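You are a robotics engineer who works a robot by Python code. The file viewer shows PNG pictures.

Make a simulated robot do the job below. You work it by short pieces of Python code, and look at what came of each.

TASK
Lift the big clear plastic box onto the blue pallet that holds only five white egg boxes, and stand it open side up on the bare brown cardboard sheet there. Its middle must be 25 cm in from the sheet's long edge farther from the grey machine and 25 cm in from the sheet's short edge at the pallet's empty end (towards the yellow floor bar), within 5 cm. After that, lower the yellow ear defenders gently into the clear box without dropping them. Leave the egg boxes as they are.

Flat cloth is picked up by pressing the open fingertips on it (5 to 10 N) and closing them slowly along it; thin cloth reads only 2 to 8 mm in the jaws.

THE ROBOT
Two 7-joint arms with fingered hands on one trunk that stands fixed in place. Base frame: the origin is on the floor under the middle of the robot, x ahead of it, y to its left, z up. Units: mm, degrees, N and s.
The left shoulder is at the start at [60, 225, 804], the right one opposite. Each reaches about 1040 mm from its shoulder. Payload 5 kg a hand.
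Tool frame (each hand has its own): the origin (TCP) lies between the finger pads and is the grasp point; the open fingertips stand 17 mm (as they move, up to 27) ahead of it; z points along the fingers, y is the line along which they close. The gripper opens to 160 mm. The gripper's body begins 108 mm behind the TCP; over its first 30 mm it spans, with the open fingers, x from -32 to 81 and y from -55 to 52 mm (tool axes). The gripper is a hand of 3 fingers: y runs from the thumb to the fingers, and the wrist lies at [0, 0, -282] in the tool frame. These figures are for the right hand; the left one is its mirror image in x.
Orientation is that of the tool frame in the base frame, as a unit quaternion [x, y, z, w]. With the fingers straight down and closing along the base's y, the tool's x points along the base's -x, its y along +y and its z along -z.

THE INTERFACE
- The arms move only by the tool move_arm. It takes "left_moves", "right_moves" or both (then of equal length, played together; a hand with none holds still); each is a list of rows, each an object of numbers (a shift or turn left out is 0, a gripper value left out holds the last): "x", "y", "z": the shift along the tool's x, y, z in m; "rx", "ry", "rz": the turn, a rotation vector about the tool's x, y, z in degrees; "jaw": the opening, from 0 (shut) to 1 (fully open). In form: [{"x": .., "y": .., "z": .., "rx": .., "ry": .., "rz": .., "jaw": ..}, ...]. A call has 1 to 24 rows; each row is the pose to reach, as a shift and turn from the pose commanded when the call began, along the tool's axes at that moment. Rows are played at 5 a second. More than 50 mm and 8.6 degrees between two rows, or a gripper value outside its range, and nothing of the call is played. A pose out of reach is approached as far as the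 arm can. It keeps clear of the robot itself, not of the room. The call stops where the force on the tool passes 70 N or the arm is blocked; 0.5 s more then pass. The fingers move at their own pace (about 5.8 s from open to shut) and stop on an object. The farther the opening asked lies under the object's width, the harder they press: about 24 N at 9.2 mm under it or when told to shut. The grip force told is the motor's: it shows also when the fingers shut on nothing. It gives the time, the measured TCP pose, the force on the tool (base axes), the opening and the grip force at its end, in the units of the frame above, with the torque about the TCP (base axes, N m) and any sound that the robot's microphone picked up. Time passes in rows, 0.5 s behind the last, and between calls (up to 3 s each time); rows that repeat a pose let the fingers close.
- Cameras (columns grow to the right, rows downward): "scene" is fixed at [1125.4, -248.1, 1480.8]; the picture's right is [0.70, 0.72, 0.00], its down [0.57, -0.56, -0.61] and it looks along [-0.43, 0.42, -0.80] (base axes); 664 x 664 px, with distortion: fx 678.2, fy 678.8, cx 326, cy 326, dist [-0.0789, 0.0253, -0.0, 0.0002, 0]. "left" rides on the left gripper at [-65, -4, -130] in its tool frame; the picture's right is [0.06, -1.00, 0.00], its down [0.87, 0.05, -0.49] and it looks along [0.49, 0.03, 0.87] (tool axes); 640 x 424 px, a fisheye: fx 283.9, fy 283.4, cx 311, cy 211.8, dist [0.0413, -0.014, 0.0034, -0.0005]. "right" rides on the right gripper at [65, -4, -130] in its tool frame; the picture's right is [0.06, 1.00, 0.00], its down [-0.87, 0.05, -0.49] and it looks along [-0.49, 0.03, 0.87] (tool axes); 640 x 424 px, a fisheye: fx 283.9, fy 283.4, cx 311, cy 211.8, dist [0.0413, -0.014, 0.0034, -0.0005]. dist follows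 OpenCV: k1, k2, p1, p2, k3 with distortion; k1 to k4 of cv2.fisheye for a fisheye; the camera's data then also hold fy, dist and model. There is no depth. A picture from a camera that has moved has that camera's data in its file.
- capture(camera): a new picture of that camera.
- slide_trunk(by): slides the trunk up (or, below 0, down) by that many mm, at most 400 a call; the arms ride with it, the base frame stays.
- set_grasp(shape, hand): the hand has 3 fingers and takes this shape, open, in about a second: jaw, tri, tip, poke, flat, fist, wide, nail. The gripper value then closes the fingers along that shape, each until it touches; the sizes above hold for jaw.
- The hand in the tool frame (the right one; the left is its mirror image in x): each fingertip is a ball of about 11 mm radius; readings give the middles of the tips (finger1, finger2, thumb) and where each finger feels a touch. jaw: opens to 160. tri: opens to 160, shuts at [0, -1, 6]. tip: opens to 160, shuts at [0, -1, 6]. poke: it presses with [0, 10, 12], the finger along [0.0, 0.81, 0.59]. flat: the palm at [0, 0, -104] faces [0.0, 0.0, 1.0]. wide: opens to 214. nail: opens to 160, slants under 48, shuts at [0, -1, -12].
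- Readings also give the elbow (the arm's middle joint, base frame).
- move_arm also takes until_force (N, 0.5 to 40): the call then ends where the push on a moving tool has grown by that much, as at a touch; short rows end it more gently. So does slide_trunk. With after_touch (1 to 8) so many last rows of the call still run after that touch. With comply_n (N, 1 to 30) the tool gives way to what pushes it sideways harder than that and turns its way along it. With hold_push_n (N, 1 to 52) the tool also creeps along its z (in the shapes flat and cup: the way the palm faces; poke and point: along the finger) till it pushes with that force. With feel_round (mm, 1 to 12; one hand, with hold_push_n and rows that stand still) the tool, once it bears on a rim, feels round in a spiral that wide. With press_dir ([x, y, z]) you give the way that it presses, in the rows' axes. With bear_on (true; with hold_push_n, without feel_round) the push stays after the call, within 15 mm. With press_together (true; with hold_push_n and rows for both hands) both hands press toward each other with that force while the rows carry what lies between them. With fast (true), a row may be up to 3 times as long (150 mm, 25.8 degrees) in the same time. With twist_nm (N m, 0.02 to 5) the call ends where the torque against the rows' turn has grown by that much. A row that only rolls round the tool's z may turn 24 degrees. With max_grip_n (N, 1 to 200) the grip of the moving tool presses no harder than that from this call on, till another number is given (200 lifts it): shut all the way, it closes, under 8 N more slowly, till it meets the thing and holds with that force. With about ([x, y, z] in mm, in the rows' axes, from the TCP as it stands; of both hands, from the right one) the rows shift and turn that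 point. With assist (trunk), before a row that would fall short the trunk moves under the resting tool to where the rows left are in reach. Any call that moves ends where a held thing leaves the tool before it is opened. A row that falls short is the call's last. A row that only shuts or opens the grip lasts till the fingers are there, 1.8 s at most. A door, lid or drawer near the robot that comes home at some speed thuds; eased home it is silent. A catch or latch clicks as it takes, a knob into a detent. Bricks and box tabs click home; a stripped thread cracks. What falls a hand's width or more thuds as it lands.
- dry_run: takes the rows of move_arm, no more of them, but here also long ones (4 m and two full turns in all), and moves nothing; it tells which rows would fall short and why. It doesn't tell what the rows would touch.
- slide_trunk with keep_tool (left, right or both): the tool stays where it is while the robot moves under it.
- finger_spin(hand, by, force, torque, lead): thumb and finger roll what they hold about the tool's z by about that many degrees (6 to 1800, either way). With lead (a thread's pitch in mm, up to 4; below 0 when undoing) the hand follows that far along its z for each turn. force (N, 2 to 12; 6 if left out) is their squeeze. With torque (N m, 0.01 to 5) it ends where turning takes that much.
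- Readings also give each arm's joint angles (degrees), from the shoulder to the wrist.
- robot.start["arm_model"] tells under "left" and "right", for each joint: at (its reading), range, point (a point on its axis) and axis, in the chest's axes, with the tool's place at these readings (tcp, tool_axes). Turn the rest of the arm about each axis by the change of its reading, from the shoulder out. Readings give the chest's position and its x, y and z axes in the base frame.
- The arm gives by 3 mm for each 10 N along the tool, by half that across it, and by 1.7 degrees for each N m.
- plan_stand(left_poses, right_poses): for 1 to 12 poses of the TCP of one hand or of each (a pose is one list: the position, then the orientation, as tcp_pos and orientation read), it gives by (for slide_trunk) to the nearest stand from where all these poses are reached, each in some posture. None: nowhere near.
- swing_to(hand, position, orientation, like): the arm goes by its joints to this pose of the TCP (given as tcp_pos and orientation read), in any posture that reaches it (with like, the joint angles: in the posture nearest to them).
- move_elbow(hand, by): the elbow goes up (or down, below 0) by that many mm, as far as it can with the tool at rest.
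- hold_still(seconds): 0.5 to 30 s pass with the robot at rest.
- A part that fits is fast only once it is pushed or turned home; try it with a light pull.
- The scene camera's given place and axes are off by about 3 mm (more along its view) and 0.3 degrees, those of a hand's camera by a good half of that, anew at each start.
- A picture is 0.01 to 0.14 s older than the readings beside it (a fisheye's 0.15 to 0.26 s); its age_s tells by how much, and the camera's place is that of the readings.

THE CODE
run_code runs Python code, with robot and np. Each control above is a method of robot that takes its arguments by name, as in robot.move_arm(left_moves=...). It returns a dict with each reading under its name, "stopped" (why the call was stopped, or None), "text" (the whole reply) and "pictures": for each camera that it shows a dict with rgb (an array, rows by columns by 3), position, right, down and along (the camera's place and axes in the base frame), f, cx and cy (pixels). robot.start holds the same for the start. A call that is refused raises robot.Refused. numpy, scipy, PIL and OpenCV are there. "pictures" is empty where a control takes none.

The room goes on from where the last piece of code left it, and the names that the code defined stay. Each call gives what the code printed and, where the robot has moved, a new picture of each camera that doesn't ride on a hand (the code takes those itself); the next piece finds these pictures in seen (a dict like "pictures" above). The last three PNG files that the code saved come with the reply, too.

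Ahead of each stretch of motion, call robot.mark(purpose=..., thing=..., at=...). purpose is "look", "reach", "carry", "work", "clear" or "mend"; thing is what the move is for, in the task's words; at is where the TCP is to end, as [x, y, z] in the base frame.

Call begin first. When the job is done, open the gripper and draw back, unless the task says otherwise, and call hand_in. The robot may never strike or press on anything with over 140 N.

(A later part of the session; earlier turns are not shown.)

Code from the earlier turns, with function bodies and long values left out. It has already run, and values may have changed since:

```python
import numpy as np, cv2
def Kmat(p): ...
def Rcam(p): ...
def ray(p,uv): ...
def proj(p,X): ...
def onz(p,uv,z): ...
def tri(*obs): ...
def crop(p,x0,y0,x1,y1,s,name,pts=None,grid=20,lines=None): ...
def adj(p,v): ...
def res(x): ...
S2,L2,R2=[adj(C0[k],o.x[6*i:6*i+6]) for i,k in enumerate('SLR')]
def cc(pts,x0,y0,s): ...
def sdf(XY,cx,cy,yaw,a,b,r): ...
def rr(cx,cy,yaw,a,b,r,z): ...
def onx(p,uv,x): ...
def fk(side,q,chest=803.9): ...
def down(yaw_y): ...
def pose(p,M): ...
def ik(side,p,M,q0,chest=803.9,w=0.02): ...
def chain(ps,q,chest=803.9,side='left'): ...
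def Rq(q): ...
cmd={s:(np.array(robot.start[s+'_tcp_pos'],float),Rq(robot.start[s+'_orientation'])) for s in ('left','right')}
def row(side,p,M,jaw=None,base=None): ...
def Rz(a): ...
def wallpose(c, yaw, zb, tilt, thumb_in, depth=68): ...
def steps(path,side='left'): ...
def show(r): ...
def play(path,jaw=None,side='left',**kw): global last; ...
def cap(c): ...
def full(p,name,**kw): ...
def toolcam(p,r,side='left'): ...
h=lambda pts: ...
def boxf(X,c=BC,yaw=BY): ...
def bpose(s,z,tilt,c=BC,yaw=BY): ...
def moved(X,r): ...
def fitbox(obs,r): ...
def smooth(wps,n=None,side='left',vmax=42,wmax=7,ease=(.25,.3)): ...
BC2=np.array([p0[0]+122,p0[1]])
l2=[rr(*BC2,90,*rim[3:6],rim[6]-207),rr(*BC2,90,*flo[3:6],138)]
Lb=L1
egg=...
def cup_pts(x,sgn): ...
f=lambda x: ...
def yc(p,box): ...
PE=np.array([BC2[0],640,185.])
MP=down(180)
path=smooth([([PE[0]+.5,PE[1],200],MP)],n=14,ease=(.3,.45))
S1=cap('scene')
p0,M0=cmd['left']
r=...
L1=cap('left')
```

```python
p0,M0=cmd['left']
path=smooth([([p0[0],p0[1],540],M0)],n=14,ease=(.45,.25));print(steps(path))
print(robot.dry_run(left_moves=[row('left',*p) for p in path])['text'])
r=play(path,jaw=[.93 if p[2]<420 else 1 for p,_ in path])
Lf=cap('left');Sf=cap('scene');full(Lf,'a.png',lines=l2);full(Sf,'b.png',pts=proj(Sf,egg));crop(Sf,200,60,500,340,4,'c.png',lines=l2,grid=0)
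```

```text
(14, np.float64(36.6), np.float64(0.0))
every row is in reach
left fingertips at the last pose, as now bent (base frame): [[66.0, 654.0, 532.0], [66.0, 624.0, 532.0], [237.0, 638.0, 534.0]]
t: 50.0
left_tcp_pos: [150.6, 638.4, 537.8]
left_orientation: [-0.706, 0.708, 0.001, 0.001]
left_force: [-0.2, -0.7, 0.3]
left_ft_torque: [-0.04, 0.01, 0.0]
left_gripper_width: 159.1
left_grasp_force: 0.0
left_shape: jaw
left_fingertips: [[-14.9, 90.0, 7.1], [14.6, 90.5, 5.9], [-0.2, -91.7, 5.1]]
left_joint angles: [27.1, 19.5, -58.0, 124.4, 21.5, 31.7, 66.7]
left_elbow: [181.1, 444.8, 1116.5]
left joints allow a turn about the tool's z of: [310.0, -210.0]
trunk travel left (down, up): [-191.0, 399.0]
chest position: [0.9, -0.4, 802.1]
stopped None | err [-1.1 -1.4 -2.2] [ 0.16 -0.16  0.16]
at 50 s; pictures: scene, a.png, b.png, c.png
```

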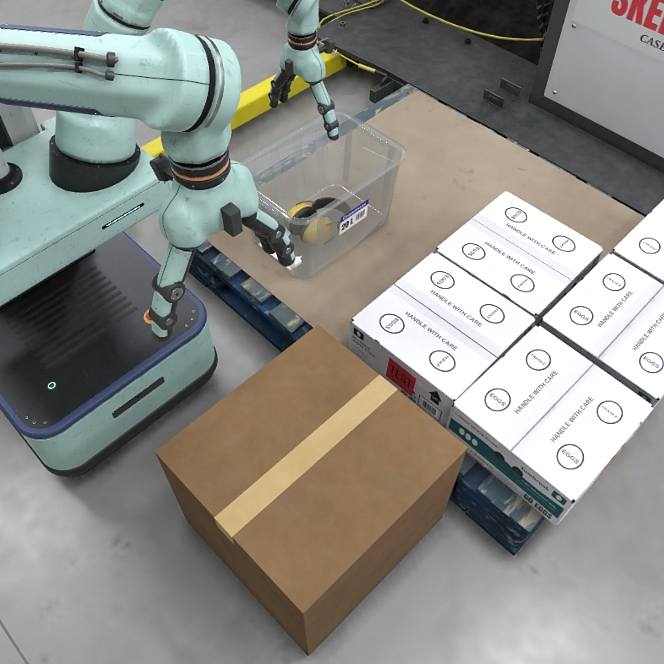

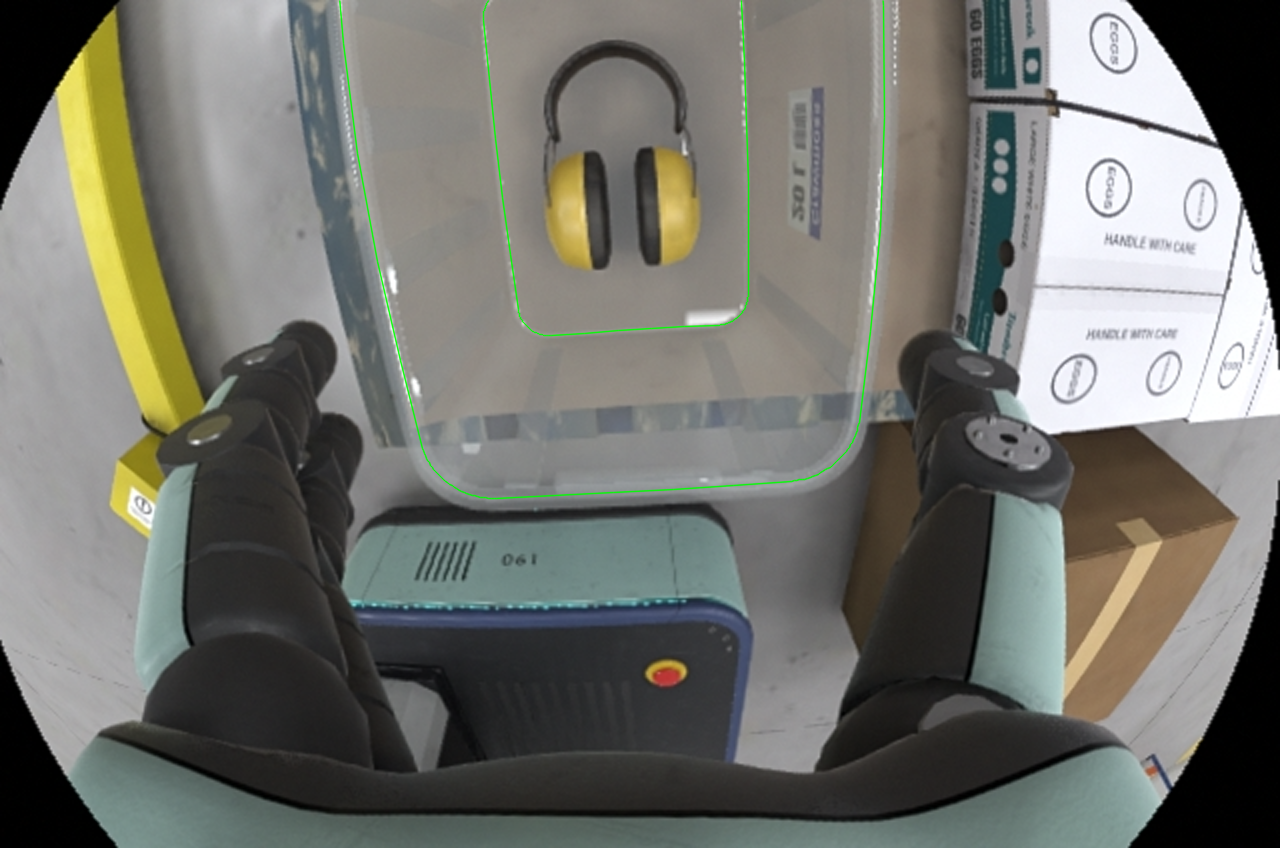

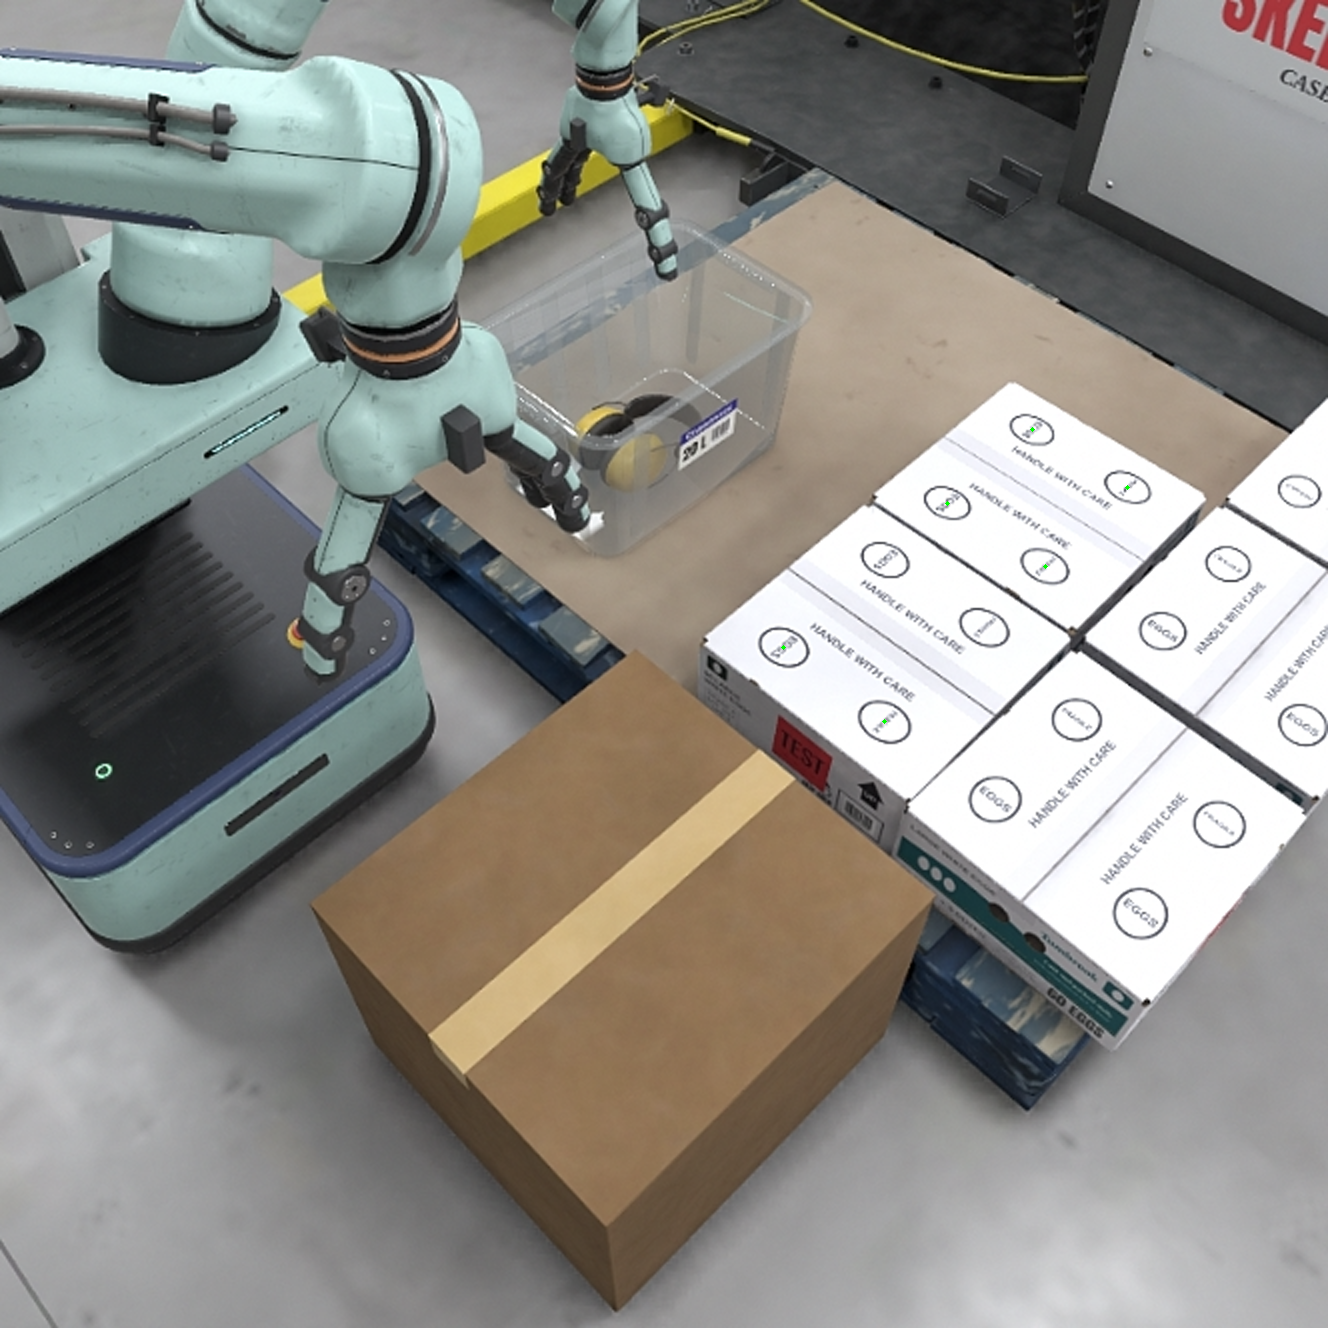

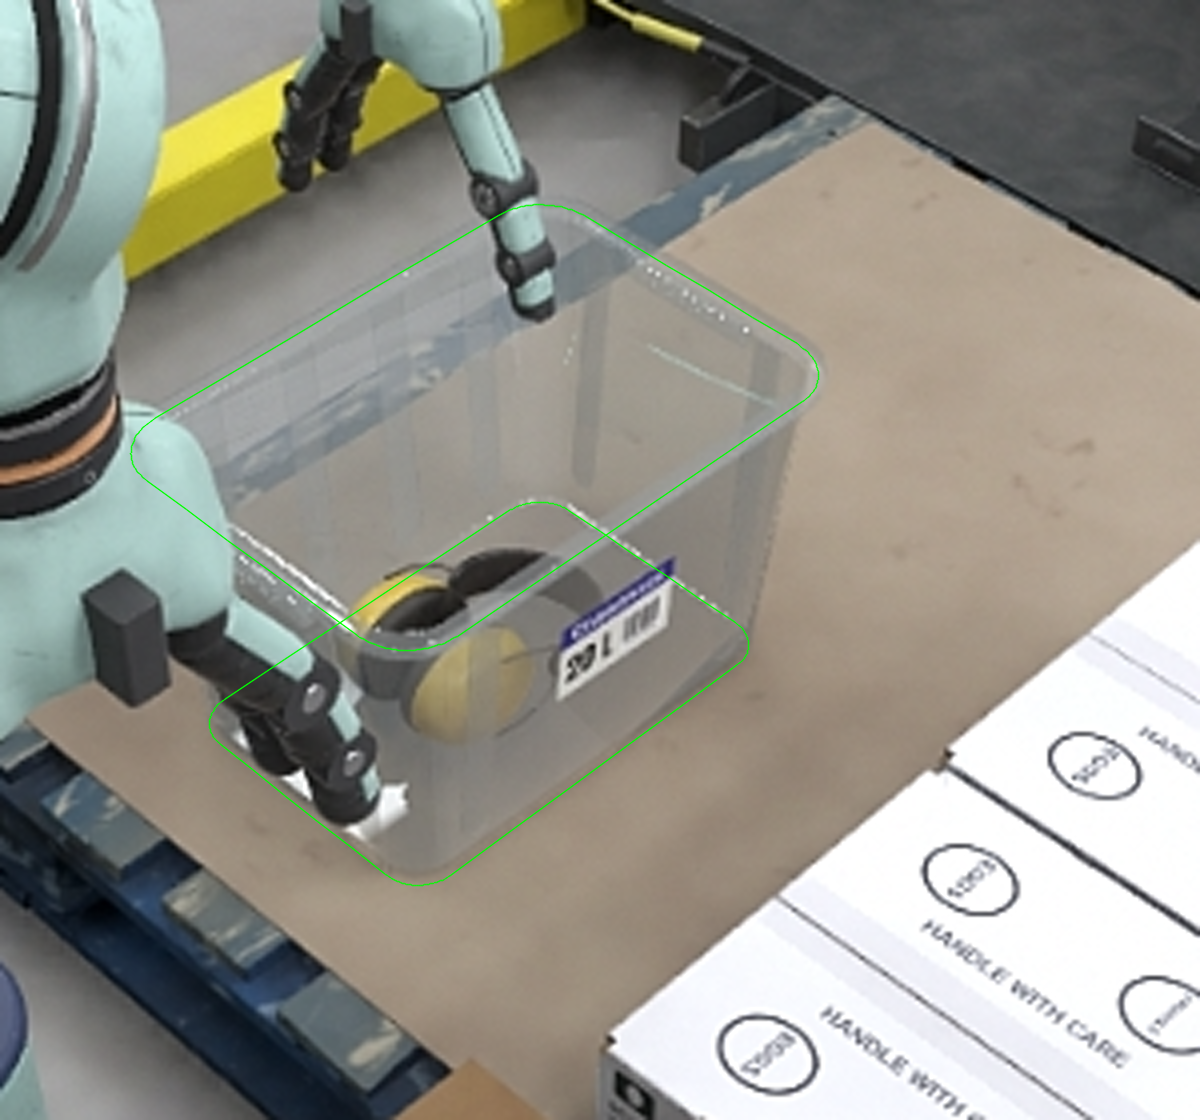

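```python
lo=onz(Lf,h([(480,416),(600,407),(800,396),(890,391)]),140);sh=onz(Lf,h([(317,20),(330,130),(352,240)]),140)
print(lo,sh,BC2)
print('from long edge',BC2[1]-lo[:,1].mean(),'from short edge',BC2[0]-sh[:,0].mean())
print('pallet far corner',onz(S2,(514,555),0))
```

```text
[[-19.63 426.89 140.  ]
 [111.3  428.5  140.  ]
 [325.9  427.64 140.  ]
 [432.46 427.84 140.  ]] [[-120.34  856.61  140.  ]
 [-121.49  745.33  140.  ]
 [-119.06  633.36  140.  ]] [152.5 680.8]
from long edge 253.0836917666848 from short edge 272.79799279271
pallet far corner [1069.77  383.85    0.  ]
at 50 s; pictures: none, as the robot has not moved
```

```python
e=[np.linspace([-93,428,140],[-93,1000,140],40)]
crop(Lf,130,0,260,240,4,'a.png',grid=0,lines=e,pts=h([(317,20),(330,130),(352,240)]));crop(Lb,120,0,330,300,3,'b.png',grid=0,lines=e)
print(BC2[0]-onz(Lb,h([(352,20),(380,230)]),140)[:,0])
```

```text
[243.38 244.31]
at 50 s; pictures: a.png, b.png
```

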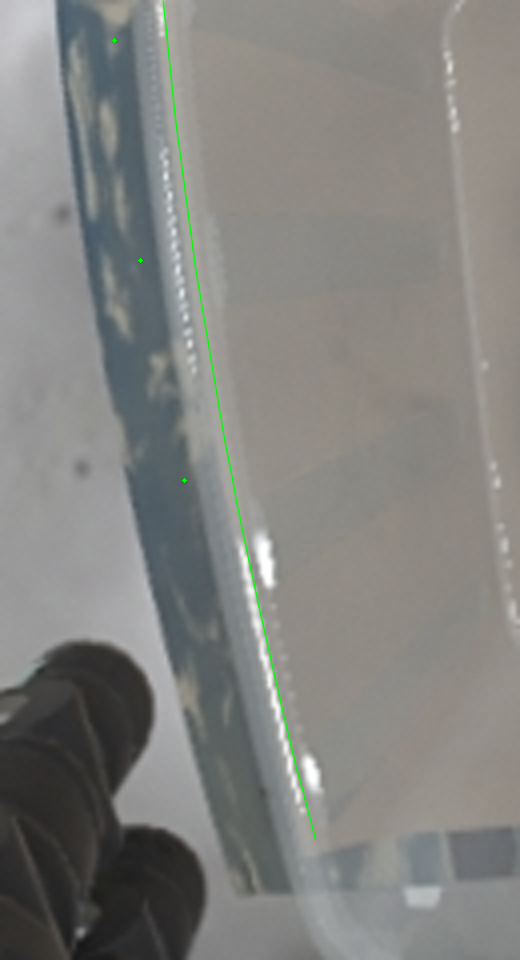

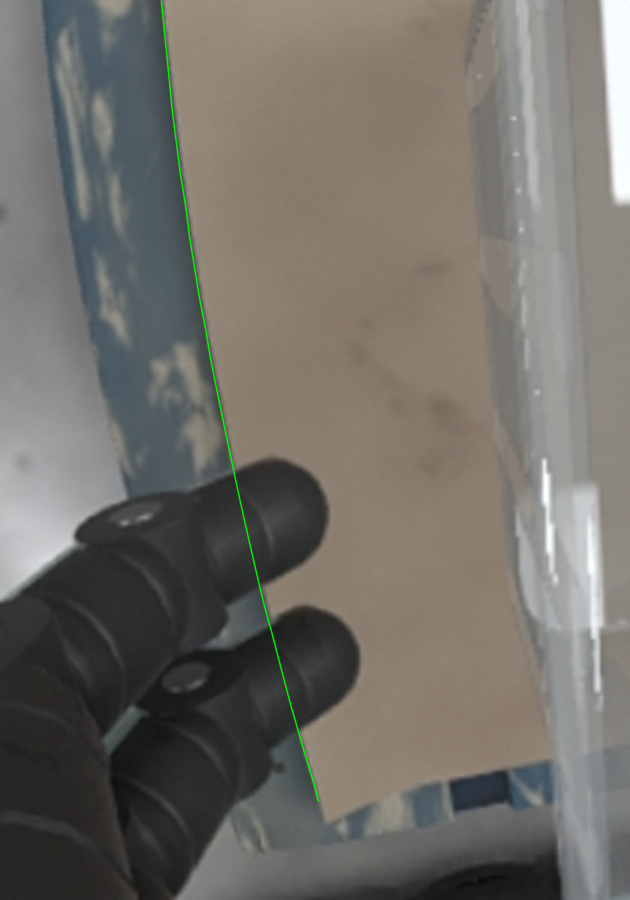

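Request:
hand_in()

```text
Handed in.
```

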